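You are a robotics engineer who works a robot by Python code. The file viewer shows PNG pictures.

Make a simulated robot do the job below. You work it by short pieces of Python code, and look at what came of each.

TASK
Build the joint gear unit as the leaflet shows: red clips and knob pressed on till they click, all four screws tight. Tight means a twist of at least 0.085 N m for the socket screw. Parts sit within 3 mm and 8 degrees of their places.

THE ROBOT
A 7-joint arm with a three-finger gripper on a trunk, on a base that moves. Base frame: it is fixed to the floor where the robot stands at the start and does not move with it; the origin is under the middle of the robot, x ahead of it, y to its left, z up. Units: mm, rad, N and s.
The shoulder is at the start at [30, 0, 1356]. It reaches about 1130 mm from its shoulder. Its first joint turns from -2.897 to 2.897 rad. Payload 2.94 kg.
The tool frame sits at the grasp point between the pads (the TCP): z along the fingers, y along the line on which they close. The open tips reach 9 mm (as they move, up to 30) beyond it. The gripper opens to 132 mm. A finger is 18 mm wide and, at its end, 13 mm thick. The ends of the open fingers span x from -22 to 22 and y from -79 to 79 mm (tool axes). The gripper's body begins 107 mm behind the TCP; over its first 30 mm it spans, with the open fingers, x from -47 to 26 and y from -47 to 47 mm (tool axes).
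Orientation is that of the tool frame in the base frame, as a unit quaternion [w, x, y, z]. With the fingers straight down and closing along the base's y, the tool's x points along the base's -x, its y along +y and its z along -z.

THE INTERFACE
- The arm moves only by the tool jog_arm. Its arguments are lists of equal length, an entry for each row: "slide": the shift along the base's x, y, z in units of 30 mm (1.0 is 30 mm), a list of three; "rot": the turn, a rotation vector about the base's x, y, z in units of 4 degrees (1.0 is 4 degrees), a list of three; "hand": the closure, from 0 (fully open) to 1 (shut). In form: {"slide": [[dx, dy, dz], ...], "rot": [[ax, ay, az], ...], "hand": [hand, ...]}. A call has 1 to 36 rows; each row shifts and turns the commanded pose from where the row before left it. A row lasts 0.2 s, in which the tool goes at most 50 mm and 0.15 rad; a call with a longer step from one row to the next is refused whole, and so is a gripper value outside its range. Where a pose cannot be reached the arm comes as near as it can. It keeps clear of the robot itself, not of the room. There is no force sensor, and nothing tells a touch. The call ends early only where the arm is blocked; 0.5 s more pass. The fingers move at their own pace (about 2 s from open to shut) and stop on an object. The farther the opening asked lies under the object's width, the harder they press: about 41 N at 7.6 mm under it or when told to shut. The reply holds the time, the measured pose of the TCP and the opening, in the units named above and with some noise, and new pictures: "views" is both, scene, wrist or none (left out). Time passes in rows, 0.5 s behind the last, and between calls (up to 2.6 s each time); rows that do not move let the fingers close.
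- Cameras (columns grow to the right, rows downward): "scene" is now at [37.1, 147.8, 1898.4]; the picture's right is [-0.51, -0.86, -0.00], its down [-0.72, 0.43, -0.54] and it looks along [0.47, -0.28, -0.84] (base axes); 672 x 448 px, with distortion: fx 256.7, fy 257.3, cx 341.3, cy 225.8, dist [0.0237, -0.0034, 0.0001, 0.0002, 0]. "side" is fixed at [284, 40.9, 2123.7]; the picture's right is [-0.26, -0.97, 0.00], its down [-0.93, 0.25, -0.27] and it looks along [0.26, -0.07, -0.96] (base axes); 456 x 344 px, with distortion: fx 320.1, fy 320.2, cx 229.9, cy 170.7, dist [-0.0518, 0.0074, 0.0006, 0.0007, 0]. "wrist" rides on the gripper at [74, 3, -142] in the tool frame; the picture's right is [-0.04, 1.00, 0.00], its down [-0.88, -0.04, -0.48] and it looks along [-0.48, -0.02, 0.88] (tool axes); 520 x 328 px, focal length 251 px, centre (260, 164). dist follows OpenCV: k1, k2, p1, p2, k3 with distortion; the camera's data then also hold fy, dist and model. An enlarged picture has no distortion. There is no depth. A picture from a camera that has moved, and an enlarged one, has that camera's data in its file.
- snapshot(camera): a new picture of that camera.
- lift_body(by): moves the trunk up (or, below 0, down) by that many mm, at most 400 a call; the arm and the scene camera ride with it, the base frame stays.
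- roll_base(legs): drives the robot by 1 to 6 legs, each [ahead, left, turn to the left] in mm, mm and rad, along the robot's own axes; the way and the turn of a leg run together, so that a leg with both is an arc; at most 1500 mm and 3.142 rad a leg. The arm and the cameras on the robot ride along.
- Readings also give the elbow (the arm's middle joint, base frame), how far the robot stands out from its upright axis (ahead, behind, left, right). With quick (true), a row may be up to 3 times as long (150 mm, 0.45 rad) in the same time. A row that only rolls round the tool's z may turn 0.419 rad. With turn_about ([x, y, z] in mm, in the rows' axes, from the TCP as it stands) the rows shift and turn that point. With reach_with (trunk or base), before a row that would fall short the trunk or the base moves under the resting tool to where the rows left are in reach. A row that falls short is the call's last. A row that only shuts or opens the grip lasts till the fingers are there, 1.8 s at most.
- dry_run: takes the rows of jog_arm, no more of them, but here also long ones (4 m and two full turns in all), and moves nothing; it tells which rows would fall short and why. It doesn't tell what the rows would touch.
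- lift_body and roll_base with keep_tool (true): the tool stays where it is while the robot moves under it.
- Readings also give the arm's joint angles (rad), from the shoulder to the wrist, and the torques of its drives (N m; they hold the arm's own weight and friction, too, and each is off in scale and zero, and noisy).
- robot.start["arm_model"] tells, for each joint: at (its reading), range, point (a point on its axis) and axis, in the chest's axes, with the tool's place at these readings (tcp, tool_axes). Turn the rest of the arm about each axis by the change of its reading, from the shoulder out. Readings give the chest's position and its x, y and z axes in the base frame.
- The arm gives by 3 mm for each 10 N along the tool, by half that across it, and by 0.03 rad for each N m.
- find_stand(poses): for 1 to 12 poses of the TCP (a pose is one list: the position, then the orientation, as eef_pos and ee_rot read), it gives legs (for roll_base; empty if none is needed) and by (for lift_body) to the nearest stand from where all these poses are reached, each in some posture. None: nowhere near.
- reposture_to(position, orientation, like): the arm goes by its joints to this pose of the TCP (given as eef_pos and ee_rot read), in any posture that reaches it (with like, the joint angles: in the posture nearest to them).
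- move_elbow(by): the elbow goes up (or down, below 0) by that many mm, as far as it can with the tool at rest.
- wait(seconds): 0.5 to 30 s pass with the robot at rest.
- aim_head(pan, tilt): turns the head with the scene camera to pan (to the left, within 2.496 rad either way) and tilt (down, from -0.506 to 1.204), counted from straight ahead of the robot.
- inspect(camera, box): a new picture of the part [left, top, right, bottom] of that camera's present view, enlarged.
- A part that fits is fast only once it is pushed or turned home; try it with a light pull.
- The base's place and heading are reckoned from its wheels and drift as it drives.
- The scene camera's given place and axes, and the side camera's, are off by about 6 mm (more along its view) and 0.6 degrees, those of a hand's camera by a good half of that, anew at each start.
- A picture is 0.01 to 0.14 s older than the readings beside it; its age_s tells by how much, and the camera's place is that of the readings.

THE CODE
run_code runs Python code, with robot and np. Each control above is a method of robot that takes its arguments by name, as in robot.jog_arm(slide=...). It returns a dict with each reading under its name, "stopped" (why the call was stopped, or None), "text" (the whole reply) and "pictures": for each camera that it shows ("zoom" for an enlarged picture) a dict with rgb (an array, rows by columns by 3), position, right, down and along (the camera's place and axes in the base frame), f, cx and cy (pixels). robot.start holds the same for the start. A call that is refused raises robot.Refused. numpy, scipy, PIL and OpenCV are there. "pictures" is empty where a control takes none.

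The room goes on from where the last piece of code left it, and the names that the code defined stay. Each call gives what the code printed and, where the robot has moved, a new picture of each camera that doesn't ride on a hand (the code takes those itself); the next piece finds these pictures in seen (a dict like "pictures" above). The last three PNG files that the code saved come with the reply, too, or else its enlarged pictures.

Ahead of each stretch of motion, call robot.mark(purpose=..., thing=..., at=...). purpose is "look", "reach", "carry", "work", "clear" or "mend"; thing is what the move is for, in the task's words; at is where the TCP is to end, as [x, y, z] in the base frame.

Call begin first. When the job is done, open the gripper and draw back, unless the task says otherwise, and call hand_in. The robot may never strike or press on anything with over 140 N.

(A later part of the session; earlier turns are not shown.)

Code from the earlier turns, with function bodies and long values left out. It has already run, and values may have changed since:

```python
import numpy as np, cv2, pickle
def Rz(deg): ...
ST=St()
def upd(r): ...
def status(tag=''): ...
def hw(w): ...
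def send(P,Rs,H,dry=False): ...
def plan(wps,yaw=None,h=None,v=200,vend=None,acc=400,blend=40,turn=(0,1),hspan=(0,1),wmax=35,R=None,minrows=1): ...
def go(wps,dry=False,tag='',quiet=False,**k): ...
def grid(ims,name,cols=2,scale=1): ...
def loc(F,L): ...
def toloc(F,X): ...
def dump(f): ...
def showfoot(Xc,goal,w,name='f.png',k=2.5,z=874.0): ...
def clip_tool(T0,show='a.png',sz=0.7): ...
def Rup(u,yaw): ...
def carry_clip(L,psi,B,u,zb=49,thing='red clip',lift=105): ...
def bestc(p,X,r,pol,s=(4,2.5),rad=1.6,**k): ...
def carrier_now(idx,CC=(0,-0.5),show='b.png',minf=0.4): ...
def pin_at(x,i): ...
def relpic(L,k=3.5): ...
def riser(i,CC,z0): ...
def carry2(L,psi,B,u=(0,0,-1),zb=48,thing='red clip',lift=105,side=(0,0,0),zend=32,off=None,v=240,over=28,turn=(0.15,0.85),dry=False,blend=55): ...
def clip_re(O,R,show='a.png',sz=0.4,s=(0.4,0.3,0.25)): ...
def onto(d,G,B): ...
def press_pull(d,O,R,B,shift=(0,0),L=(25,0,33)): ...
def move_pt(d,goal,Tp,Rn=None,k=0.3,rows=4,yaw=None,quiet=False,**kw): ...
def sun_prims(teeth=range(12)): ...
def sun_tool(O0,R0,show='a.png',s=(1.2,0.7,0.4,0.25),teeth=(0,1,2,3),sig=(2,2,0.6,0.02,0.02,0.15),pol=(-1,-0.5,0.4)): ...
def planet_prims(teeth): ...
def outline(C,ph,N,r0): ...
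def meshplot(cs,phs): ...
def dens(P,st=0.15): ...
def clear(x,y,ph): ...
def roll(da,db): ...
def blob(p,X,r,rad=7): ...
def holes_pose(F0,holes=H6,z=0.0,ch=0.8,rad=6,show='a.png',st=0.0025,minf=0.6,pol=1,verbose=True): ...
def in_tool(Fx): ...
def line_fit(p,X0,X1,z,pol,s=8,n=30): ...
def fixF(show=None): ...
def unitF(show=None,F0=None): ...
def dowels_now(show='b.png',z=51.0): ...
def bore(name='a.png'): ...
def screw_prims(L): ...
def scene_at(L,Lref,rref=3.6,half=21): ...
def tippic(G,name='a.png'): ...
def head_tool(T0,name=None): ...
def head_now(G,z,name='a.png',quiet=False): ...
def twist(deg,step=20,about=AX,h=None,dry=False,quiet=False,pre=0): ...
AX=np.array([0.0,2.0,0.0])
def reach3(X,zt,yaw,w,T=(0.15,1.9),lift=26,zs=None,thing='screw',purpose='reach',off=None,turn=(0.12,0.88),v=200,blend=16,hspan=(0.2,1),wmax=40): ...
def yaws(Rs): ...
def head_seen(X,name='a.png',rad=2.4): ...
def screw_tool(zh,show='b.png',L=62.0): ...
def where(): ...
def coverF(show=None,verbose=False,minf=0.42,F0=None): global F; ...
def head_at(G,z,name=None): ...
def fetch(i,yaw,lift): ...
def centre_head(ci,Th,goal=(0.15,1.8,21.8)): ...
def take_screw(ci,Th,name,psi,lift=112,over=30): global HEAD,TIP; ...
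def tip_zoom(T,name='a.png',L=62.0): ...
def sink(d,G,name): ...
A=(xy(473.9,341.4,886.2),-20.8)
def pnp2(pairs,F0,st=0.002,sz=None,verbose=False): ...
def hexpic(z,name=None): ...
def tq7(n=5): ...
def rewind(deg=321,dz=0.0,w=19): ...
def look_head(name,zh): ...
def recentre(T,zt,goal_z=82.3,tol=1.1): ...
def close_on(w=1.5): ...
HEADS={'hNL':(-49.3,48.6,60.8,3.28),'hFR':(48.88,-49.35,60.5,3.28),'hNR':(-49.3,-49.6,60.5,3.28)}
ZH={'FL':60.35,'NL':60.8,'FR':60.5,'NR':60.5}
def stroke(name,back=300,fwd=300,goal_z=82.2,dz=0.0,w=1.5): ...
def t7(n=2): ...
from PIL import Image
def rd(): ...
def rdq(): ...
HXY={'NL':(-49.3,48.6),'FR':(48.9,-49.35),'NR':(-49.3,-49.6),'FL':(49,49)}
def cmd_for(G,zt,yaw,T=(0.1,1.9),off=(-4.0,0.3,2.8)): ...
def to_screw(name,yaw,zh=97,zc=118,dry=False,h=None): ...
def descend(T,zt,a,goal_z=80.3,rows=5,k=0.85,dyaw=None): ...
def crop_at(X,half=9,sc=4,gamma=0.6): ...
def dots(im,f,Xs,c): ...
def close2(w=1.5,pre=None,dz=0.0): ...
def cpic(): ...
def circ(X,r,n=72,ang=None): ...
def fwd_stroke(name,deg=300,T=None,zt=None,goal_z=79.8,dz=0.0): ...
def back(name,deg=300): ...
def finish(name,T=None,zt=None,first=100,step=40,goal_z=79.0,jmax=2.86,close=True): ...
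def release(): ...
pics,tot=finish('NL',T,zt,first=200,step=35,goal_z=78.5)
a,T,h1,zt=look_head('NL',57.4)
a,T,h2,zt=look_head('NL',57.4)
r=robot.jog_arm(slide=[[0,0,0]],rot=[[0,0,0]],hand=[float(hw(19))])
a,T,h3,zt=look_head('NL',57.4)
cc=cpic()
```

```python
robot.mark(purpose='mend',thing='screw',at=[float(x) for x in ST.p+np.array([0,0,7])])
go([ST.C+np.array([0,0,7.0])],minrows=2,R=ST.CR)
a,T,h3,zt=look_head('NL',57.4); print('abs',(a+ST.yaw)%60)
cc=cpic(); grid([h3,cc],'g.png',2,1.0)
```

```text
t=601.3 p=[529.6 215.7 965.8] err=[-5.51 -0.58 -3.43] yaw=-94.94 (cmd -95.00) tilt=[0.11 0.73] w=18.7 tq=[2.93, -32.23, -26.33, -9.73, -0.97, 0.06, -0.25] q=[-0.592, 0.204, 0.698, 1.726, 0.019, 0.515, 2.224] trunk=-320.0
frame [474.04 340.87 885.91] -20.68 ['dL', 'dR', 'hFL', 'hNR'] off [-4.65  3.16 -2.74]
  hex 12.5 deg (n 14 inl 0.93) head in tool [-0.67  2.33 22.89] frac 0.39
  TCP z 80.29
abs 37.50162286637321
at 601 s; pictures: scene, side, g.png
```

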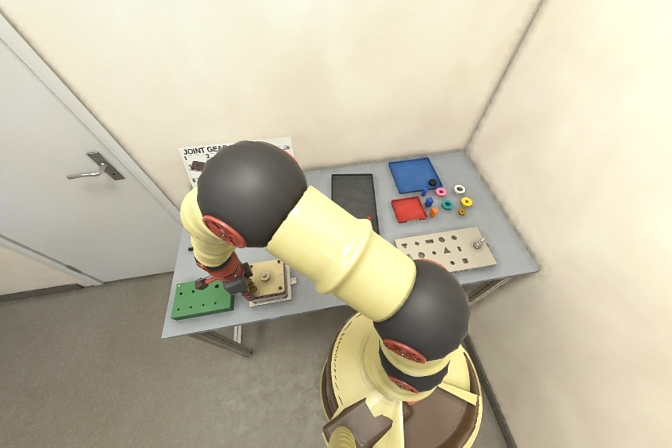

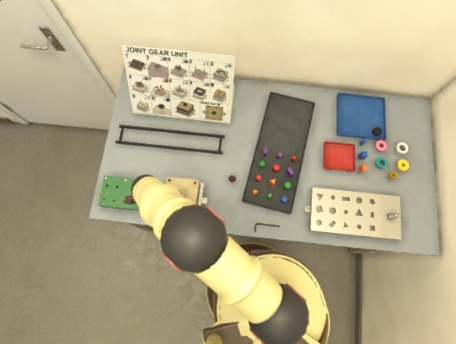

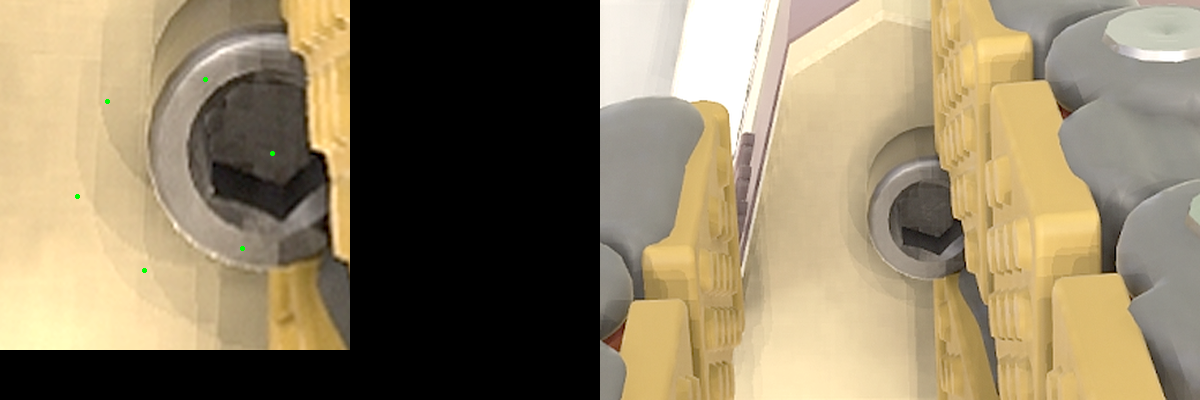

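```python
r=robot.jog_arm(slide=[[0,0,0]],rot=[[0,0,0]],hand=[float(hw(32))]); upd(r); ST.H=hw(32); status('open')
a,T,h3,zt=look_head('NL',57.4); print('abs',(a+ST.yaw)%60)
r=robot.inspect(camera='wrist',box=[215,105,315,170]); Image.fromarray(r['pictures']['zoom']['rgb']).resize((1040,676),Image.LANCZOS).save('c.png')
grid([h3],'g.png',1,1.4)
```

```text
open t=602.3 p=[532.1 214.8 971.6] err=[-3.01 -1.48  2.37] yaw=-95.11 (cmd -95.00) tilt=[-0.24  0.09] w=31.5 tq=[-0.63, -26.51, -21.25, -7.55, 0.05, -0.08, -0.32] q=[-0.597, 0.201, 0.691, 1.724, -0.005, 0.525, 2.248] trunk=-320.0
frame [473.76 340.68 886.  ] -20.73 ['dR', 'hFL', 'hNR'] off [-2.68  0.79  2.85]
  hex 40.9 deg (n 30 inl 0.83) head in tool [ 0.89  2.82 28.48] frac 0.97
  TCP z 85.88
abs 5.90191468721531
at 602 s; pictures: scene, side, c.png, g.png
```

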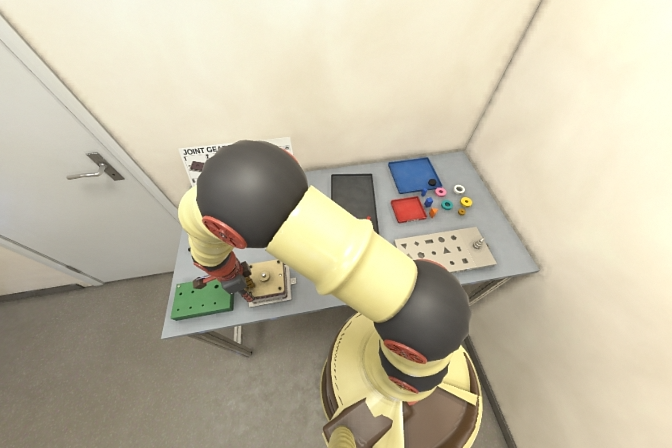

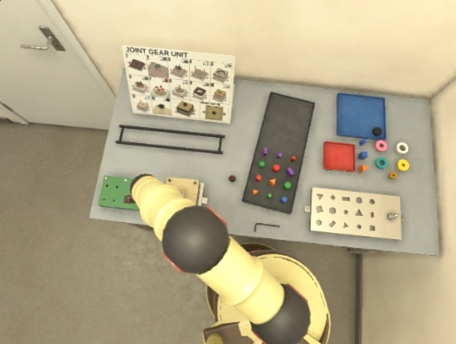

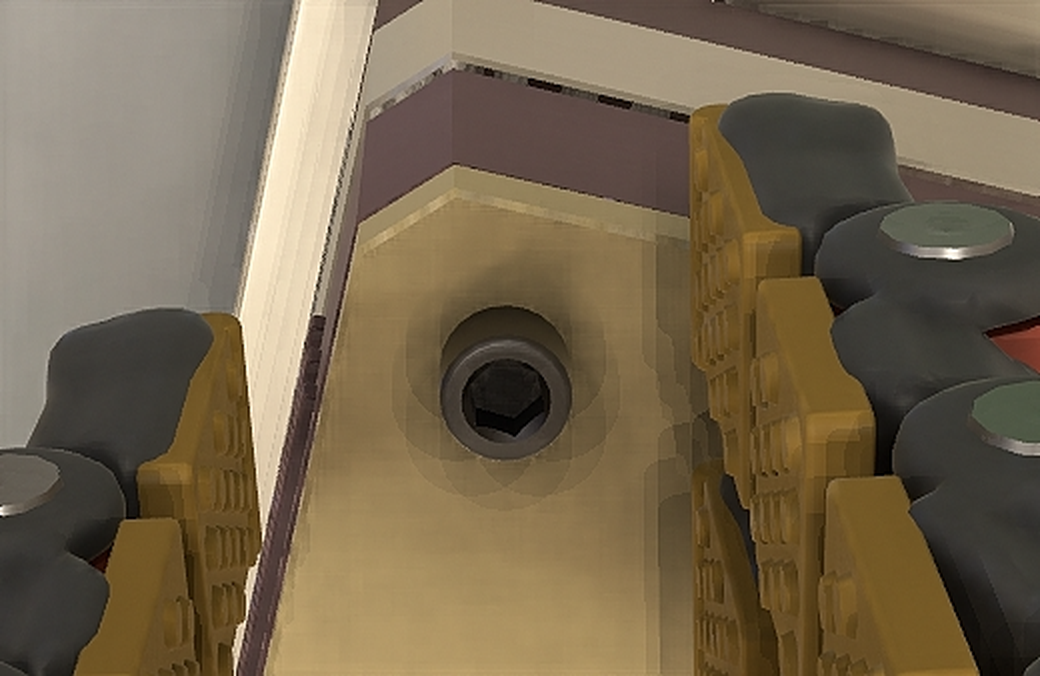

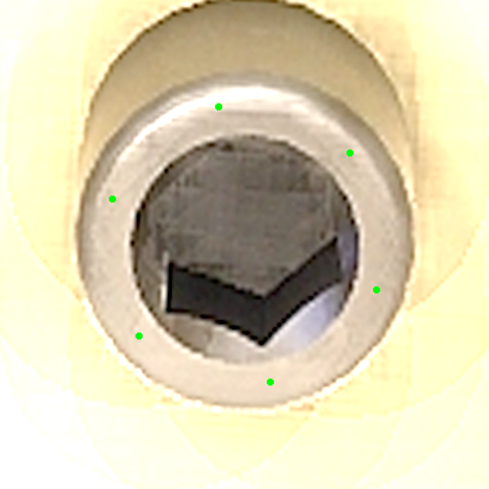

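```python
robot.mark(purpose='reach',thing='screw',at=[float(x) for x in ST.p+np.array([0,0,-8])])
dy=11; Rn=Rz(dy)@ST.CR
head=ST.C+ST.CR@np.array([T[0],T[1],0]); Cn=head-Rn@np.array([0.1,1.9,0]); d=(Cn-ST.C)*0.8; d[2]=78.0-zt
go([ST.C+d],yaw=ST.yaw+dy,minrows=4,h=hw(19))
a,T,h3,zt=look_head('NL',57.4); print('abs',(a+ST.yaw)%60)
grid([h3],'g.png',1,1.4)
```

```text
t=603.5 p=[535.  214.3 964.7] err=[-0.92 -2.25  3.35] yaw=-83.92 (cmd -84.00) tilt=[-0.09  0.24] w=18.6 tq=[-1.0, -25.29, -20.79, -7.29, 0.02, 0.02, -0.25] q=[-0.593, 0.216, 0.696, 1.716, -0.002, 0.513, 2.051] trunk=-320.0
frame [474.24 340.73 885.95] -20.68 ['dL', 'dR', 'hFL'] off [-1.86  0.4   3.76]
  hex 28.9 deg (n 26 inl 0.85) head in tool [ 0.41  1.31 21.51] frac 0.99
  TCP z 78.91
abs 4.92057412681288
at 603 s; pictures: scene, side, g.png
```

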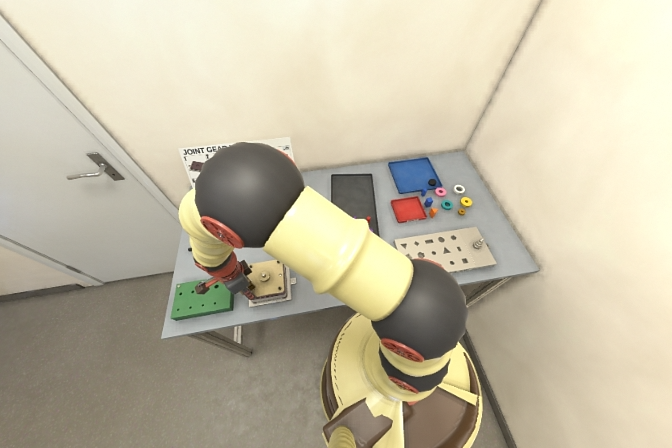

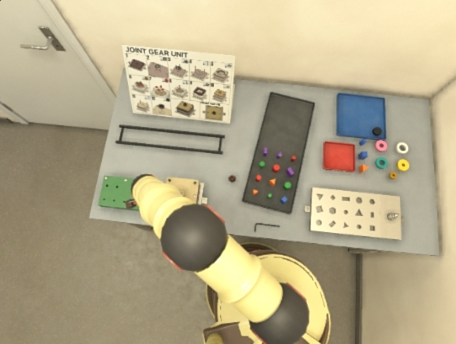

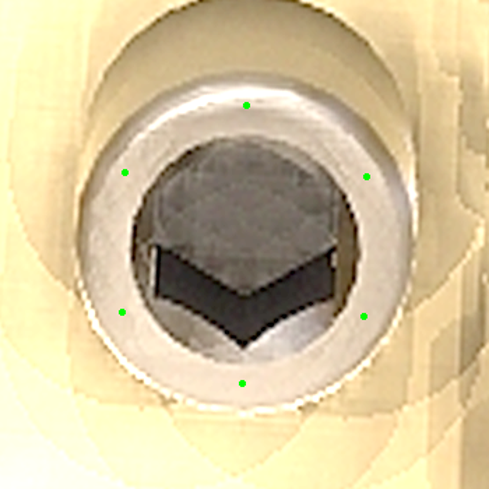

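```python
robot.mark(purpose='work',thing='screw',at=[float(x) for x in ST.p+np.array([0,0,-1])])
close2(1.5,pre=np.array([0,0,-0.9]))
a,T,h1,zt=look_head('NL',57.4)
twist(-10,5,about=AX)
a,T,h2,zt=look_head('NL',57.4)
print(t7(1),ST.r['grip_width'])
grid([h1,h2],'g.png',2,1.4)
```

```text
closed t=604.7 p=[533.7 215.9 964. ] err=[-2.22 -0.65  3.55] yaw=-84.00 (cmd -84.00) tilt=[-0.26  0.39] w=4.7 tq=[0.36, -25.0, -21.21, -8.08, -0.31, -0.49, -0.33] q=[-0.593, 0.222, 0.696, 1.712, 0.002, 0.517, 2.046] trunk=-320.0
frame [473.78 340.44 886.25] -20.70 ['dL', 'dR', 'hFL'] off [-2.02  0.93  3.42]
  hex 28.6 deg (n 28 inl 0.93) head in tool [ 0.09  1.87 20.28] frac 0.58
  TCP z 77.68
 t=605.4 p=[533.5 215.9 964.1] err=[-2.41 -1.    3.65] yaw=-93.08 (cmd -94.00) tilt=[-0.32  0.17] w=5.2 tq=[-0.17, -24.39, -21.21, -7.57, 0.12, -0.31, -0.08] q=[-0.595, 0.218, 0.698, 1.714, -0.003, 0.513, 2.213] trunk=-320.0
frame [473.55 341.17 886.15] -20.72 ['dL', 'hFL'] off [-2.36  0.97  3.79]
  hex 42.0 deg (n 20 inl 1.00) head in tool [ 0.23  1.94 20.64] frac 0.53
  TCP z 78.04
[-0.08 -0.25] 5.2
at 606 s; pictures: scene, side, g.png
```

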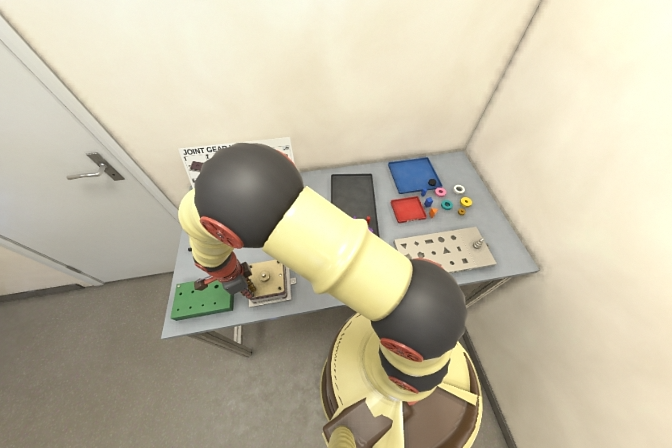

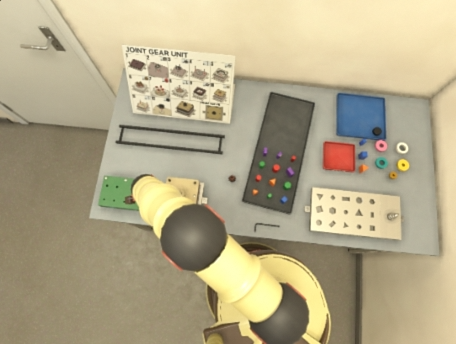

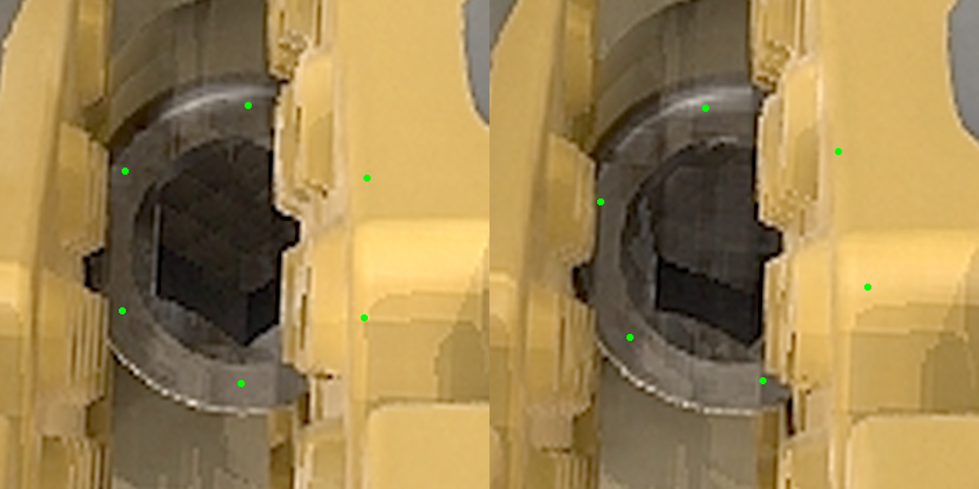

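```python
print(t7(2),ST.r['grip_width'])
a,T,h1,zt=look_head('NL',57.4)
release()
a,T,h3,zt=look_head('NL',57.4); print('abs',(a+ST.yaw)%60)
r=robot.inspect(camera='wrist',box=[215,105,315,170]); Image.fromarray(r['pictures']['zoom']['rgb']).resize((1040,676),Image.LANCZOS).save('c.png')
grid([h1,h3],'g.png',2,1.4)
```

```text
[-0.25 -0.23 -0.12] 5.2
frame [474.01 340.96 886.17] -20.72 ['dL', 'hFL'] off [-2.42  0.78  3.6 ]
  hex 36.5 deg (n 25 inl 0.88) head in tool [ 0.33  1.95 20.45] frac 0.60
  TCP z 77.85
open t=607.9 p=[532.5 216.8 965.3] err=[-3.41 -0.1   4.85] yaw=-93.89 (cmd -94.00) tilt=[-0.57 -0.06] w=18.7 tq=[-0.32, -24.47, -20.71, -6.49, 0.05, -0.46, -0.22] q=[-0.6, 0.218, 0.698, 1.714, -0.016, 0.513, 2.244] trunk=-320.0
frame [474.17 341.03 887.08] -20.67 ['dL', 'dR', 'hFL', 'hNR'] off [-2.59  2.    4.56]
  hex 37.4 deg (n 31 inl 0.90) head in tool [-0.37  2.6  21.41] frac 0.92
  TCP z 78.81
abs 3.409524130069144
at 608 s; pictures: scene, side, c.png, g.png
```

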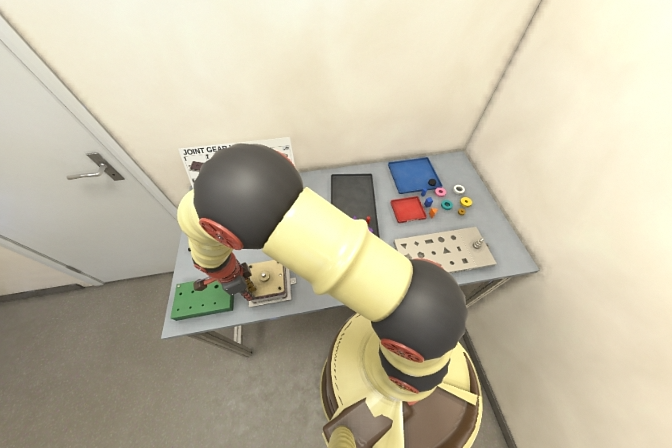

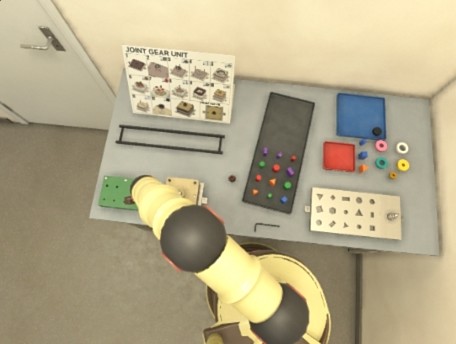

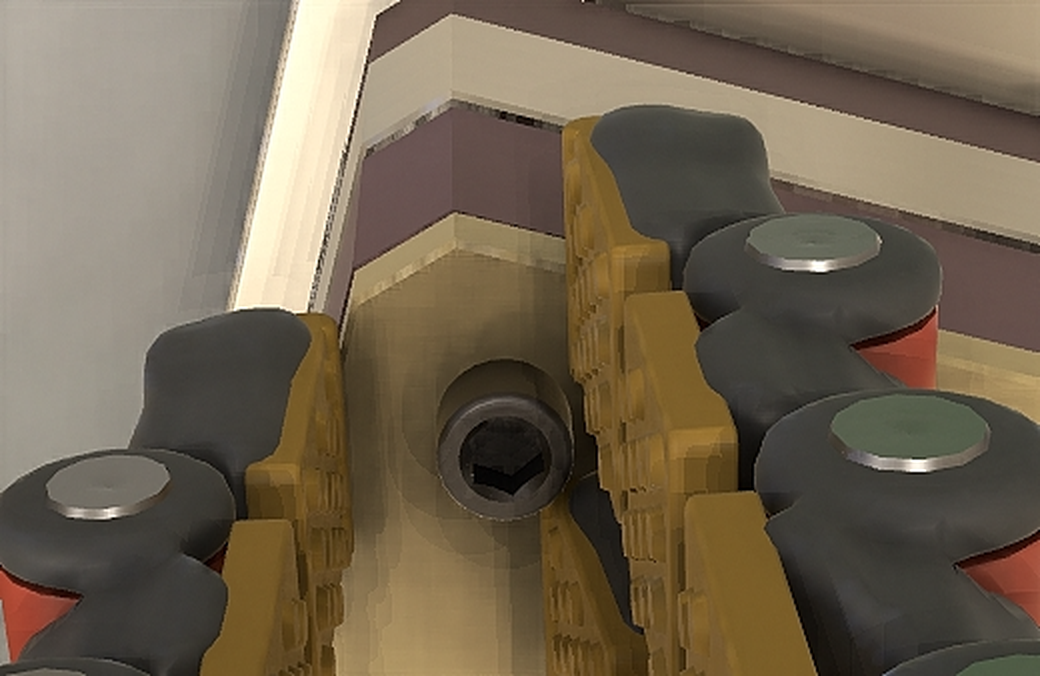

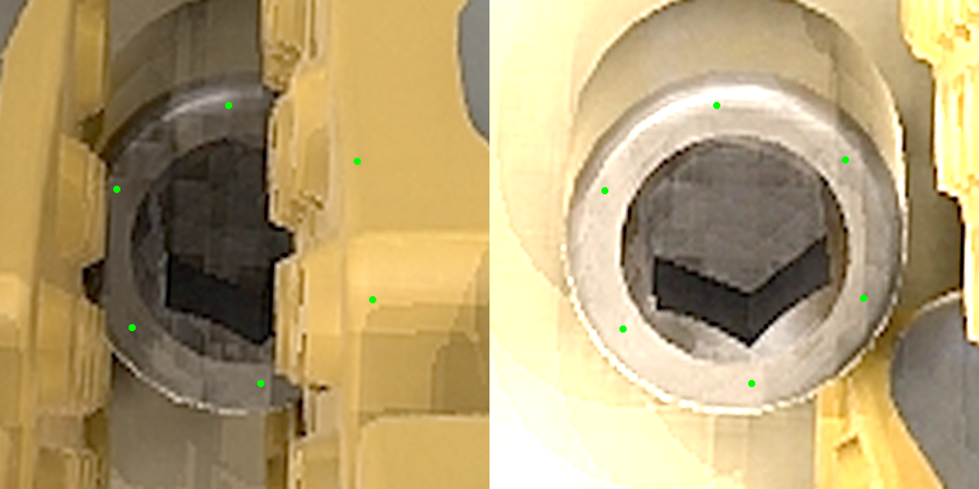

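```python
ZH['NL']=57.4; HEADS['hNL']=(-49.1,48.9,57.4,3.28)
def to_screw(name,yaw,zh=97,zc=118,dry=False,h=None,pre=2,dz0=10):
    C=cmd_for(HXY[name],zh,yaw); top=loc(A,(0,0,zc))[2]-2.8
    C0=ST.C.copy(); P0=[C0+np.array([0,0,dz0*k]) for k in (0.4,1.0)]
    ST.C=P0[-1]
    wps=[np.r_[ST.C[:2],top],np.r_[C[:2],top],C]
    dy=yaw-ST.yaw
    N=max(14,int(np.ceil(abs(dy)/8.4))+1); assert N+2<=36,N
    P,Rs,H,_=plan(wps,blend=14,minrows=N,h=h,acc=4000,v=60); ST.C=C0
    N=len(P)
    w=np.r_[0.5,np.ones(N-2),0.5]; f=np.cumsum(w)/w.sum()
    Rs=[ST.CR]*2+[Rz(dy*k)@ST.CR for k in f]; P=P0+list(P); H=[ST.H]*2+list(H)
    if dry: send(P,Rs,H,dry=True); print(len(P),np.array([toloc(A,p) for p in P[::2]]).round(1)); return
    robot.mark(purpose='reach',thing='screw',at=[float(x) for x in loc(A,(*HXY[name],80))])
    send(P,Rs,H); ST.yaw=yaw; status()
to_screw('FR',162,zh=96,dry=True)
```

```text
every row is in reach
34 [[-48.7  50.   78.3]
 [-48.7  50.   89.7]
 [-48.7  50.  101. ]
 [-46.3  47.7 111.6]
 [-38.7  40.5 115.2]
 [-30.5  32.7 115.2]
 [-22.2  25.  115.2]
 [-14.   17.2 115.2]
 [ -5.7   9.4 115.2]
 [  2.5   1.6 115.2]
 [ 10.8  -6.2 115.2]
 [ 19.  -14.  115.2]
 [ 27.3 -21.8 115.2]
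 [ 35.5 -29.6 115.2]
 [ 43.8 -37.4 115. ]
 [ 50.6 -43.9 109.6]
 [ 52.  -45.2  98.6]]
at 608 s; pictures: scene, side
```

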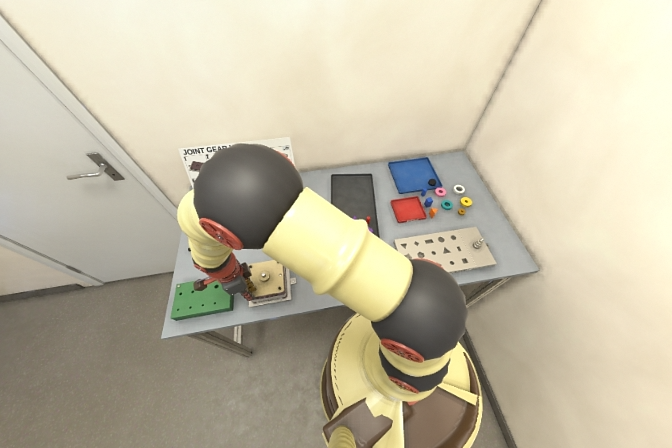

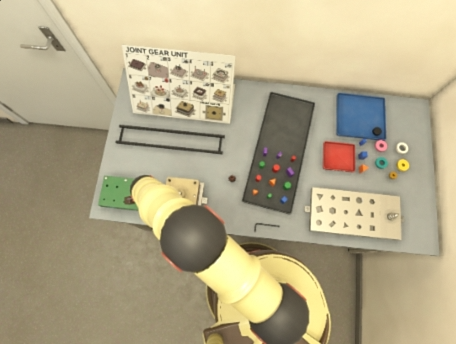

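```python
to_screw('FR',162,zh=96)
HEADS.pop('hFR',None)
a,T,im0,zt=look_head('FR',ZH['FR'])
print('abs hex',(a+ST.yaw)%60)
grid([im0],'g.png',1,1.4)
```

```text
t=615.2 p=[595.9  91.5 981.5] err=[-0.41 -0.57  2.1 ] yaw=162.17 (cmd 162.00) tilt=[0.04 0.23] w=18.7 tq=[-0.99, -27.01, -21.89, -7.86, -0.02, 0.07, -0.23] q=[-0.312, 0.192, 0.682, 1.723, 0.003, 0.543, -2.531] trunk=-320.0
frame [474.21 340.37 886.91] -20.59 ['dL', 'dR', 'hFL', 'hNR', 'hNL'] off [-0.89  1.82  1.87]
  hex 28.4 deg (n 34 inl 0.76) head in tool [-1.89  4.11 34.57] frac 1.00
  TCP z 95.07
abs hex 10.398040202431389
at 615 s; pictures: scene, side, g.png
```

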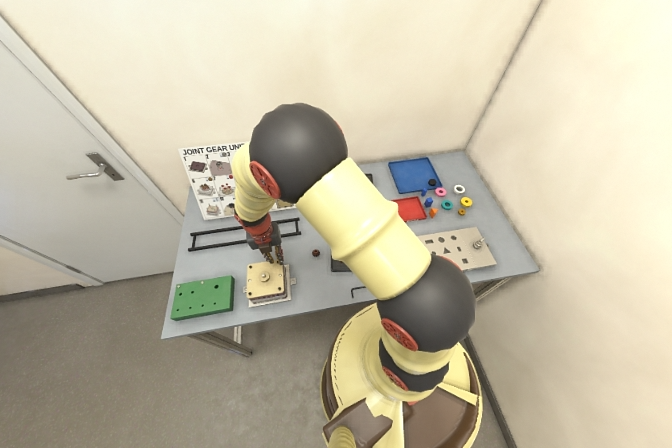

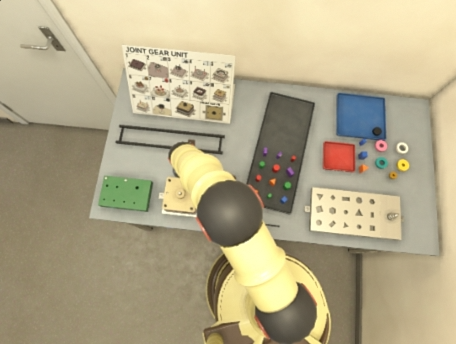

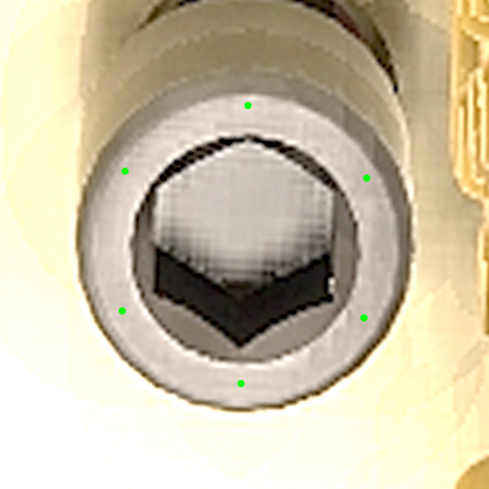

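```python
descend(T,zt,29,goal_z=79.6,k=0.9)
a,T,im0,zt=look_head('FR',ZH['FR'])
robot.mark(purpose='work',thing='screw',at=[float(x) for x in ST.p+np.array([0,0,-1])])
pics=[]
if 78.5<zt<82 and abs(T[0])<2.5 and abs(T[1]-1.9)<2.5:
    cs,ok=fwd_stroke('FR',300,T,zt,goal_z=80.3,dz=-0.6); pics+=cs; print(ok)
grid(pics or [im0],'g.png',2,1.0)
```

```text
t=616.4 p=[592.9  90.  966.5] err=[-1.12 -0.72  2.57] yaw=161.00 (cmd 161.00) tilt=[-0.19  0.26] w=18.7 tq=[-0.83, -25.97, -21.77, -7.21, 0.05, 0.02, -0.32] q=[-0.311, 0.213, 0.696, 1.717, 0.002, 0.517, -2.512] trunk=-320.0
frame [474.26 340.5  886.18] -20.72 ['dL', 'dR', 'hFL', 'hNR', 'hNL'] off [-0.82  1.39  2.9 ]
  hex 24.3 deg (n 28 inl 0.93) head in tool [-0.52  1.81 20.13] frac 1.00
  TCP z 80.63
closed t=617.8 p=[593.   91.3 966.1] err=[-1.02  0.58  2.77] yaw=161.00 (cmd 161.00) tilt=[-0.06  0.36] w=5.5 tq=[0.42, -27.67, -22.85, -8.06, -0.24, -0.23, -0.31] q=[-0.311, 0.213, 0.698, 1.717, 0.005, 0.515, -2.515] trunk=-320.0
 t=621.4 p=[591.3  89.4 964.7] err=[-0.75 -0.94  1.37] yaw=-138.67 (cmd -139.00) tilt=[0.21 0.08] w=5.5 tq=[0.34, -28.86, -23.44, -7.96, -0.27, 0.01, -0.35] q=[-0.309, 0.211, 0.696, 1.728, 0.014, 0.503, 2.709] trunk=-320.0
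True
at 621 s; pictures: scene, side, g.png
```

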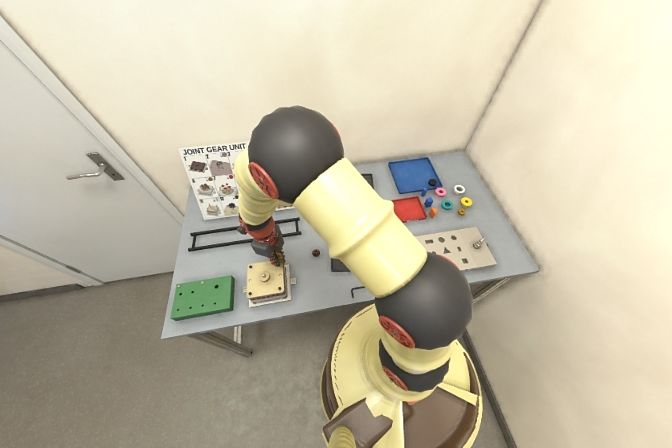

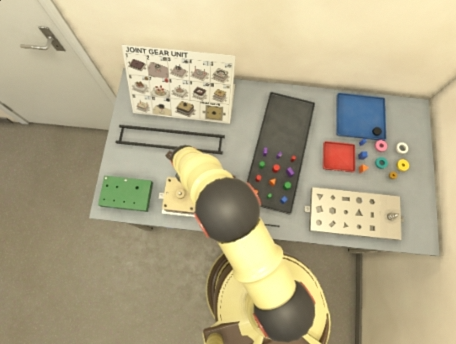

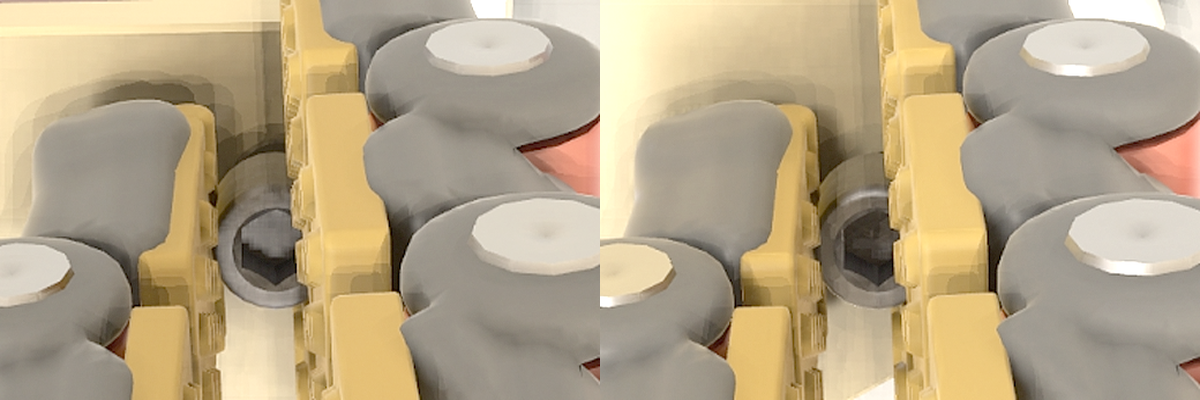

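```python
pics=[];cr=[]
for gz in (79.7,79.3):
    a,T,zt,imA=back('FR'); cr.append(imA)
    if not (77.5<zt<82 and abs(T[0])<3 and abs(T[1]-1.9)<3): print('odd'); break
    cs,ok=fwd_stroke('FR',300,T,zt,goal_z=gz); pics+=cs; print(ok)
    if not ok: break
grid(pics,'g.png',2,1.0); grid(cr,'a.png',2,1.0); print(ZH)
```

```text
t=625.8 p=[594.1  89.5 965.8] err=[ 0.08 -1.22  2.47] yaw=161.47 (cmd 161.00) tilt=[0.13 0.09] w=18.9 tq=[-0.57, -26.62, -21.7, -6.98, 0.09, -0.08, -0.36] q=[-0.309, 0.211, 0.698, 1.719, 0.005, 0.51, -2.524] trunk=-320.0
frame [474.5  340.   886.54] -20.64 ['dL', 'dR', 'hFL', 'hNR', 'hNL'] off [-0.85  0.64  2.99]
  hex 28.9 deg (n 31 inl 0.84) head in tool [-0.95  1.23 20.45] frac 1.00
  TCP z 80.12
closed t=627.0 p=[593.1  90.5 966.4] err=[-0.92 -0.22  3.07] yaw=161.11 (cmd 161.00) tilt=[0.04 0.23] w=4.8 tq=[1.69, -26.5, -21.67, -6.76, -0.47, 0.02, -0.35] q=[-0.309, 0.211, 0.698, 1.719, 0.009, 0.511, -2.52] trunk=-320.0
 t=630.6 p=[589.9  89.7 964.7] err=[-2.15 -0.64  1.37] yaw=-138.78 (cmd -139.00) tilt=[0.03 0.25] w=4.8 tq=[1.08, -28.05, -22.79, -7.34, -0.4, 0.57, -0.39] q=[-0.311, 0.211, 0.698, 1.724, 0.007, 0.508, 2.716] trunk=-320.0
True
 t=635.0 p=[594.1  89.9 966. ] err=[ 0.08 -0.82  2.67] yaw=161.36 (cmd 161.00) tilt=[-0.19  0.26] w=18.7 tq=[-0.65, -26.26, -21.85, -7.1, -0.02, 0.15, -0.27] q=[-0.311, 0.216, 0.693, 1.716, 0.0, 0.517, -2.515] trunk=-320.0
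frame [474.44 340.46 886.11] -20.65 ['dL', 'dR', 'hFL', 'hNR', 'hNL'] off [-0.14  0.8   2.96]
  hex 36.8 deg (n 25 inl 0.96) head in tool [-1.45  1.68 21.26] frac 1.00
  TCP z 80.09
closed t=636.3 p=[593.   90.3 966.4] err=[-0.04 -0.92  3.7 ] yaw=161.11 (cmd 161.00) tilt=[-0.17  0.38] w=5.4 tq=[-0.27, -25.65, -20.32, -5.58, -0.16, 0.6, -0.31] q=[-0.312, 0.213, 0.695, 1.719, 0.002, 0.513, -2.512] trunk=-320.0
 t=639.9 p=[590.2  91.3 966.3] err=[-0.88  0.46  3.6 ] yaw=-139.14 (cmd -139.00) tilt=[ 0.08 -0.21] w=4.5 tq=[0.65, -25.02, -20.56, -4.59, -0.62, 1.37, -0.39] q=[-0.311, 0.202, 0.702, 1.731, 0.005, 0.496, 2.726] trunk=-320.0
True
{'FL': 57.4, 'NL': 57.4, 'FR': 57.99999999999999, 'NR': 57.4}
at 640 s; pictures: scene, side, g.png, a.png
```

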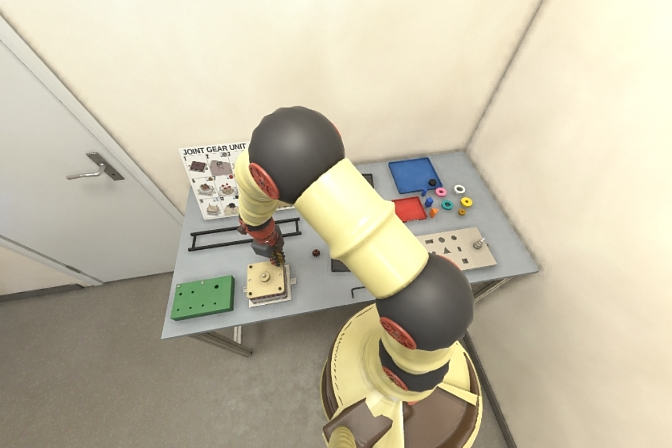

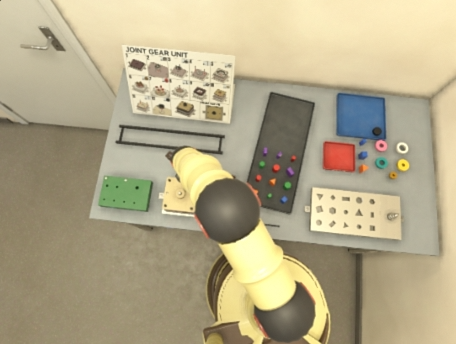

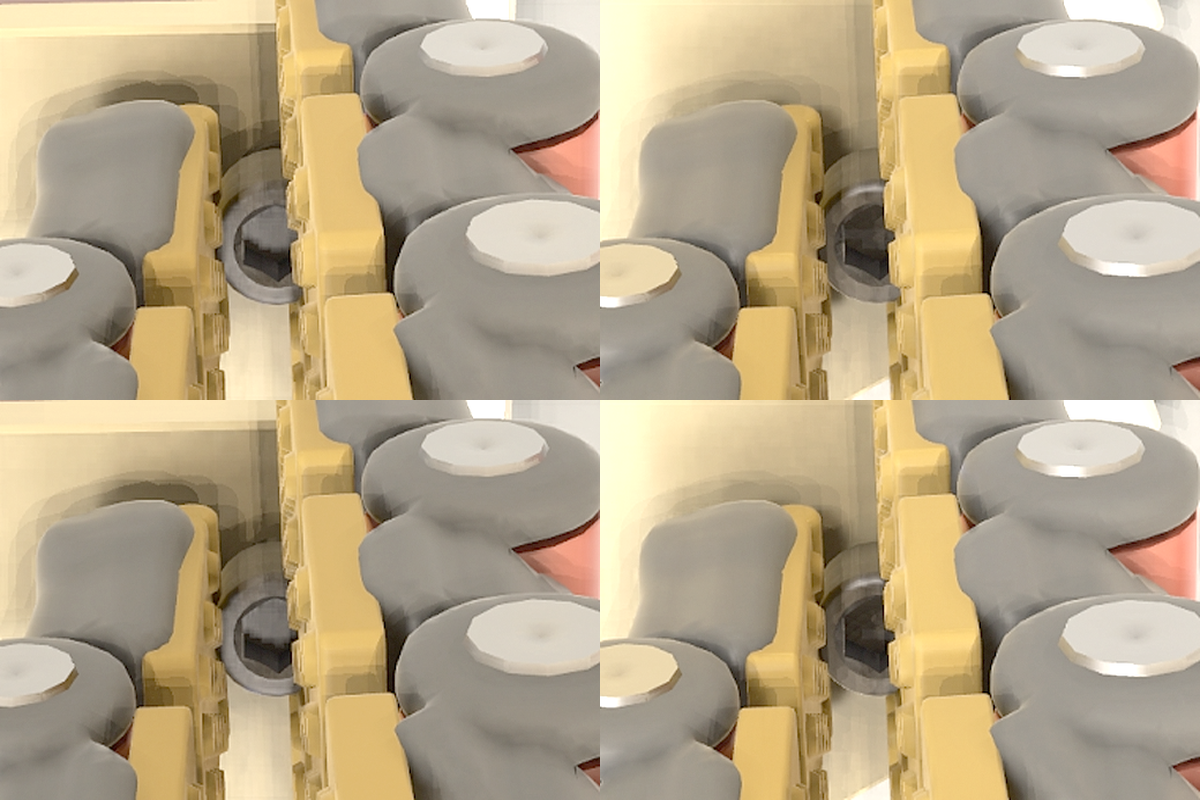

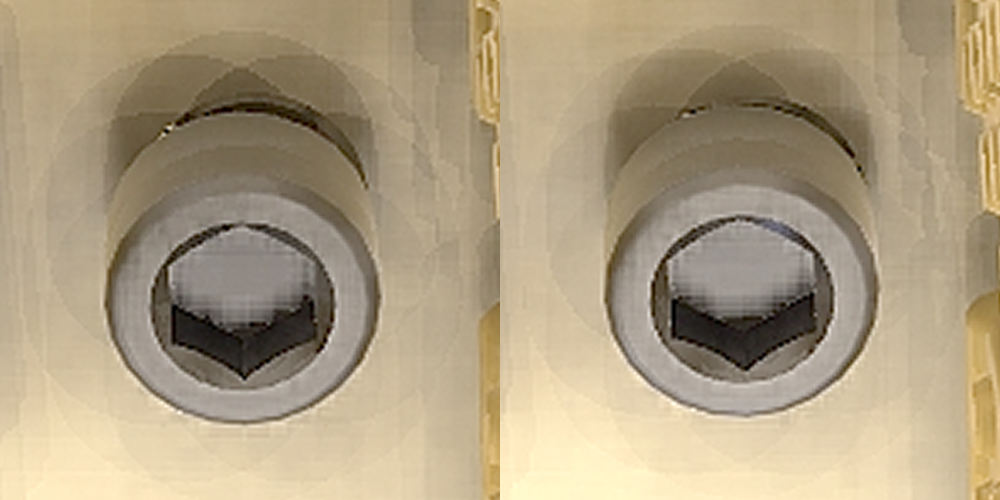

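```python
a,T,zt,imB=back('FR')
pics,tot=finish('FR',T,zt,first=215,step=14,goal_z=78.6)
print(tot); a,T,h1,zt=look_head('FR',57.4); grid(pics,'g.png',3,0.8); grid([h1],'a.png',1,1.4)
```

```text
t=644.3 p=[592.   92.2 964.7] err=[-1.04  0.98  2.  ] yaw=161.36 (cmd 161.00) tilt=[-0.21  0.15] w=18.7 tq=[-0.48, -26.34, -21.65, -7.49, -0.11, 0.05, -0.22] q=[-0.316, 0.213, 0.698, 1.723, -0.005, 0.508, -2.506] trunk=-320.0
frame [473.94 341.29 885.91] -20.48 ['dL', 'dR', 'hFL', 'hNR', 'hNL'] off [-1.26  1.4   2.44]
  hex 30.0 deg (n 27 inl 0.85) head in tool [ 0.9   1.57 20.94] frac 0.99
  TCP z 78.94
closed t=645.4 p=[592.   90.9 965.9] err=[-1.04 -0.32  3.2 ] yaw=161.00 (cmd 161.00) tilt=[-0.23  0.04] w=4.8 tq=[-0.71, -25.29, -20.12, -5.68, -0.12, 0.86, -0.27] q=[-0.314, 0.211, 0.696, 1.721, -0.009, 0.508, -2.496] trunk=-320.0
 t=648.3 p=[591.2  87.3 964.9] err=[ 0.43 -0.85  2.2 ] yaw=-53.85 (cmd -54.00) tilt=[-0.05 -0.36] w=4.8 tq=[0.56, -25.69, -20.84, -5.05, -0.5, 1.14, -0.18] q=[-0.307, 0.202, 0.7, 1.735, 0.0, 0.494, 1.239] trunk=-320.0
 t=648.8 p=[590.9  87.7 964.9] err=[ 0.36 -0.88  2.2 ] yaw=-67.67 (cmd -68.00) tilt=[ 0.16 -0.38] w=4.8 tq=[-0.36, -25.78, -21.74, -6.11, -0.18, 0.71, -0.18] q=[-0.309, 0.202, 0.702, 1.735, -0.002, 0.492, 1.484] trunk=-320.0
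 t=649.4 p=[590.5  88.9 965.9] err=[ 0.09 -0.15  3.2 ] yaw=-81.72 (cmd -82.00) tilt=[-0.17  0.15] w=4.8 tq=[-0.52, -26.58, -20.25, -4.79, -0.19, 1.22, -0.15] q=[-0.311, 0.204, 0.7, 1.731, -0.002, 0.501, 1.73] trunk=-320.0
 t=650.1 p=[590.3  89.2 966. ] err=[-0.1  -0.34  3.3 ] yaw=-95.68 (cmd -96.00) tilt=[-0.26 -0.39] w=5.1 tq=[-2.11, -26.0, -20.48, -4.42, 0.46, 1.04, -0.2] q=[-0.314, 0.201, 0.702, 1.735, -0.01, 0.492, 1.984] trunk=-320.0
 t=650.9 p=[589.2  89.5 964.4] err=[-1.31 -0.51  1.7 ] yaw=-110.04 (cmd -110.00) tilt=[-0.03 -0.16] w=3.7 tq=[-0.15, -26.5, -20.64, -5.34, -0.29, 0.98, -0.33] q=[-0.312, 0.202, 0.702, 1.733, -0.002, 0.496, 2.224] trunk=-320.0
seat? -0.33 3.7
271
frame [474.93 340.84 886.9 ] -20.86 ['dR', 'hNR'] off [-1.7   0.92  1.25]
  hex 49.3 deg (n 17 inl 0.88) head in tool [ 0.92  2.74 20.35] frac 0.40
  TCP z 77.75
at 651 s; pictures: scene, side, g.png, a.png
```

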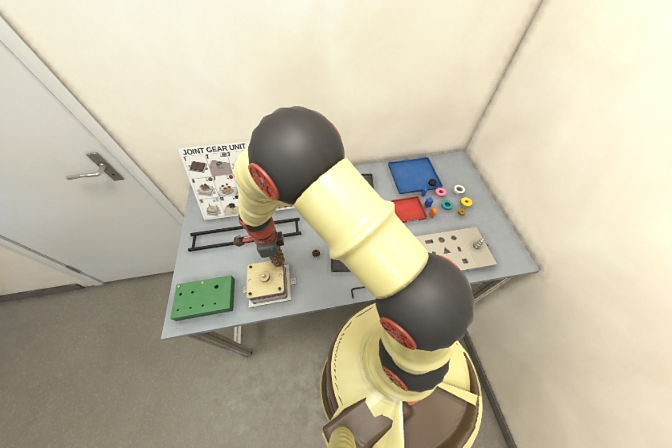

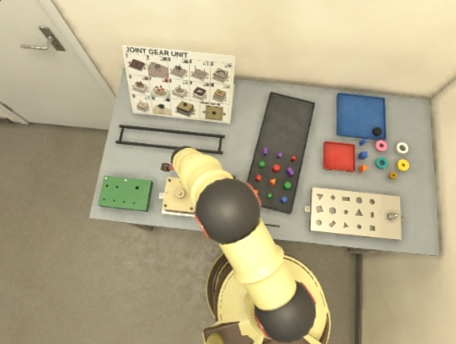

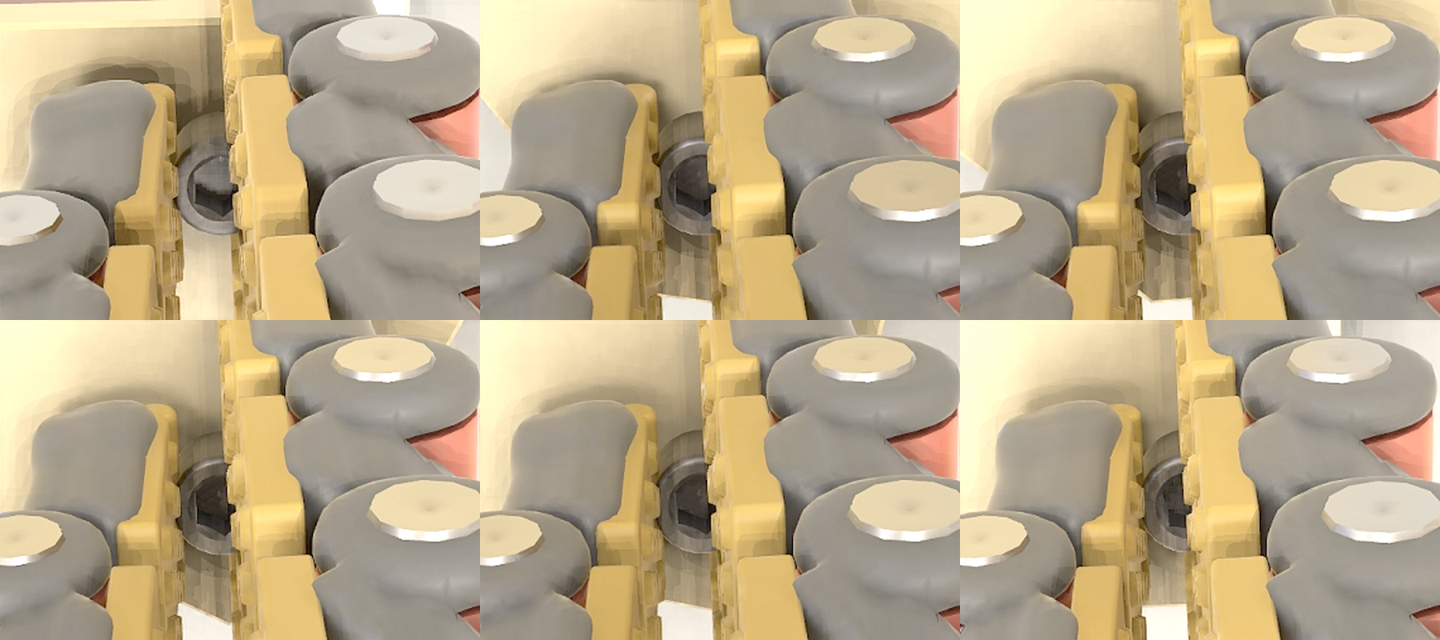

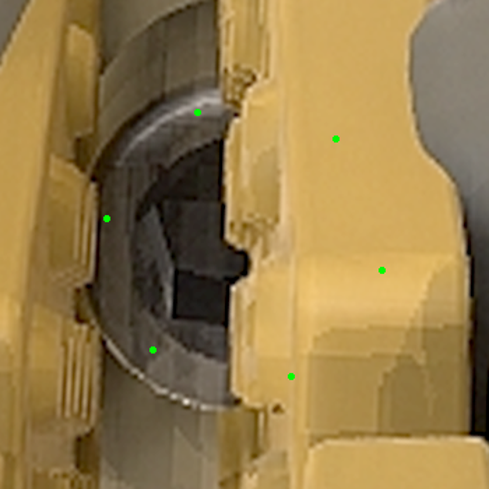

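```python
cs_=[im_.crop((200,150,330,310)).resize((390,480),Image.LANCZOS) for im_ in pics]
grid(cs_,'g.png',3,1.0)
```

```text
at 651 s; pictures: g.png
```

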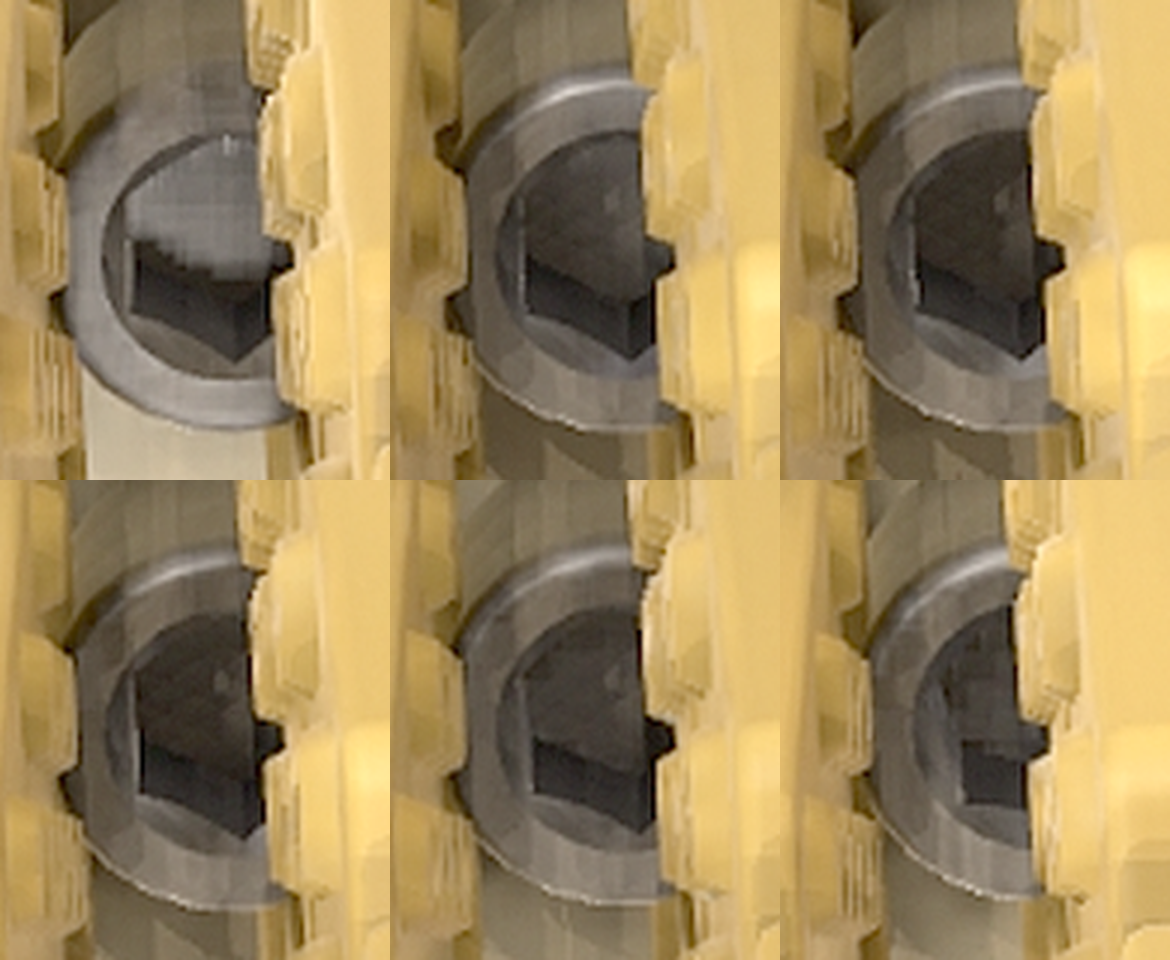

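```python
robot.mark(purpose='mend',thing='screw',at=[float(x) for x in ST.p])
r=robot.jog_arm(slide=[[0,0,0]],rot=[[0,0,0]],hand=[float(hw(32))]); upd(r); ST.H=hw(32); status('open')
a,T,h3,zt=look_head('FR',57.4); print('abs',(a+ST.yaw)%60)
r=robot.inspect(camera='wrist',box=[215,105,315,170]); Image.fromarray(r['pictures']['zoom']['rgb']).resize((1040,676),Image.LANCZOS).save('c.png')
grid([h3],'g.png',1,1.4)
```

```text
open t=651.8 p=[586.6  90.4 965.6] err=[-3.91  0.39  2.9 ] yaw=-110.20 (cmd -110.00) tilt=[0.22 0.29] w=31.5 tq=[2.48, -26.39, -22.69, -8.19, -0.99, -0.31, -0.3] q=[-0.309, 0.204, 0.7, 1.733, 0.014, 0.503, 2.21] trunk=-320.0
frame [474.41 341.03 887.2 ] -20.85 ['dR', 'hNR'] off [-3.51  2.47  1.75]
  hex 23.6 deg (n 15 inl 1.00) head in tool [ 1.85  4.11 20.85] frac 0.42
  TCP z 78.25
abs 33.559528632426606
at 652 s; pictures: scene, side, c.png, g.png
```

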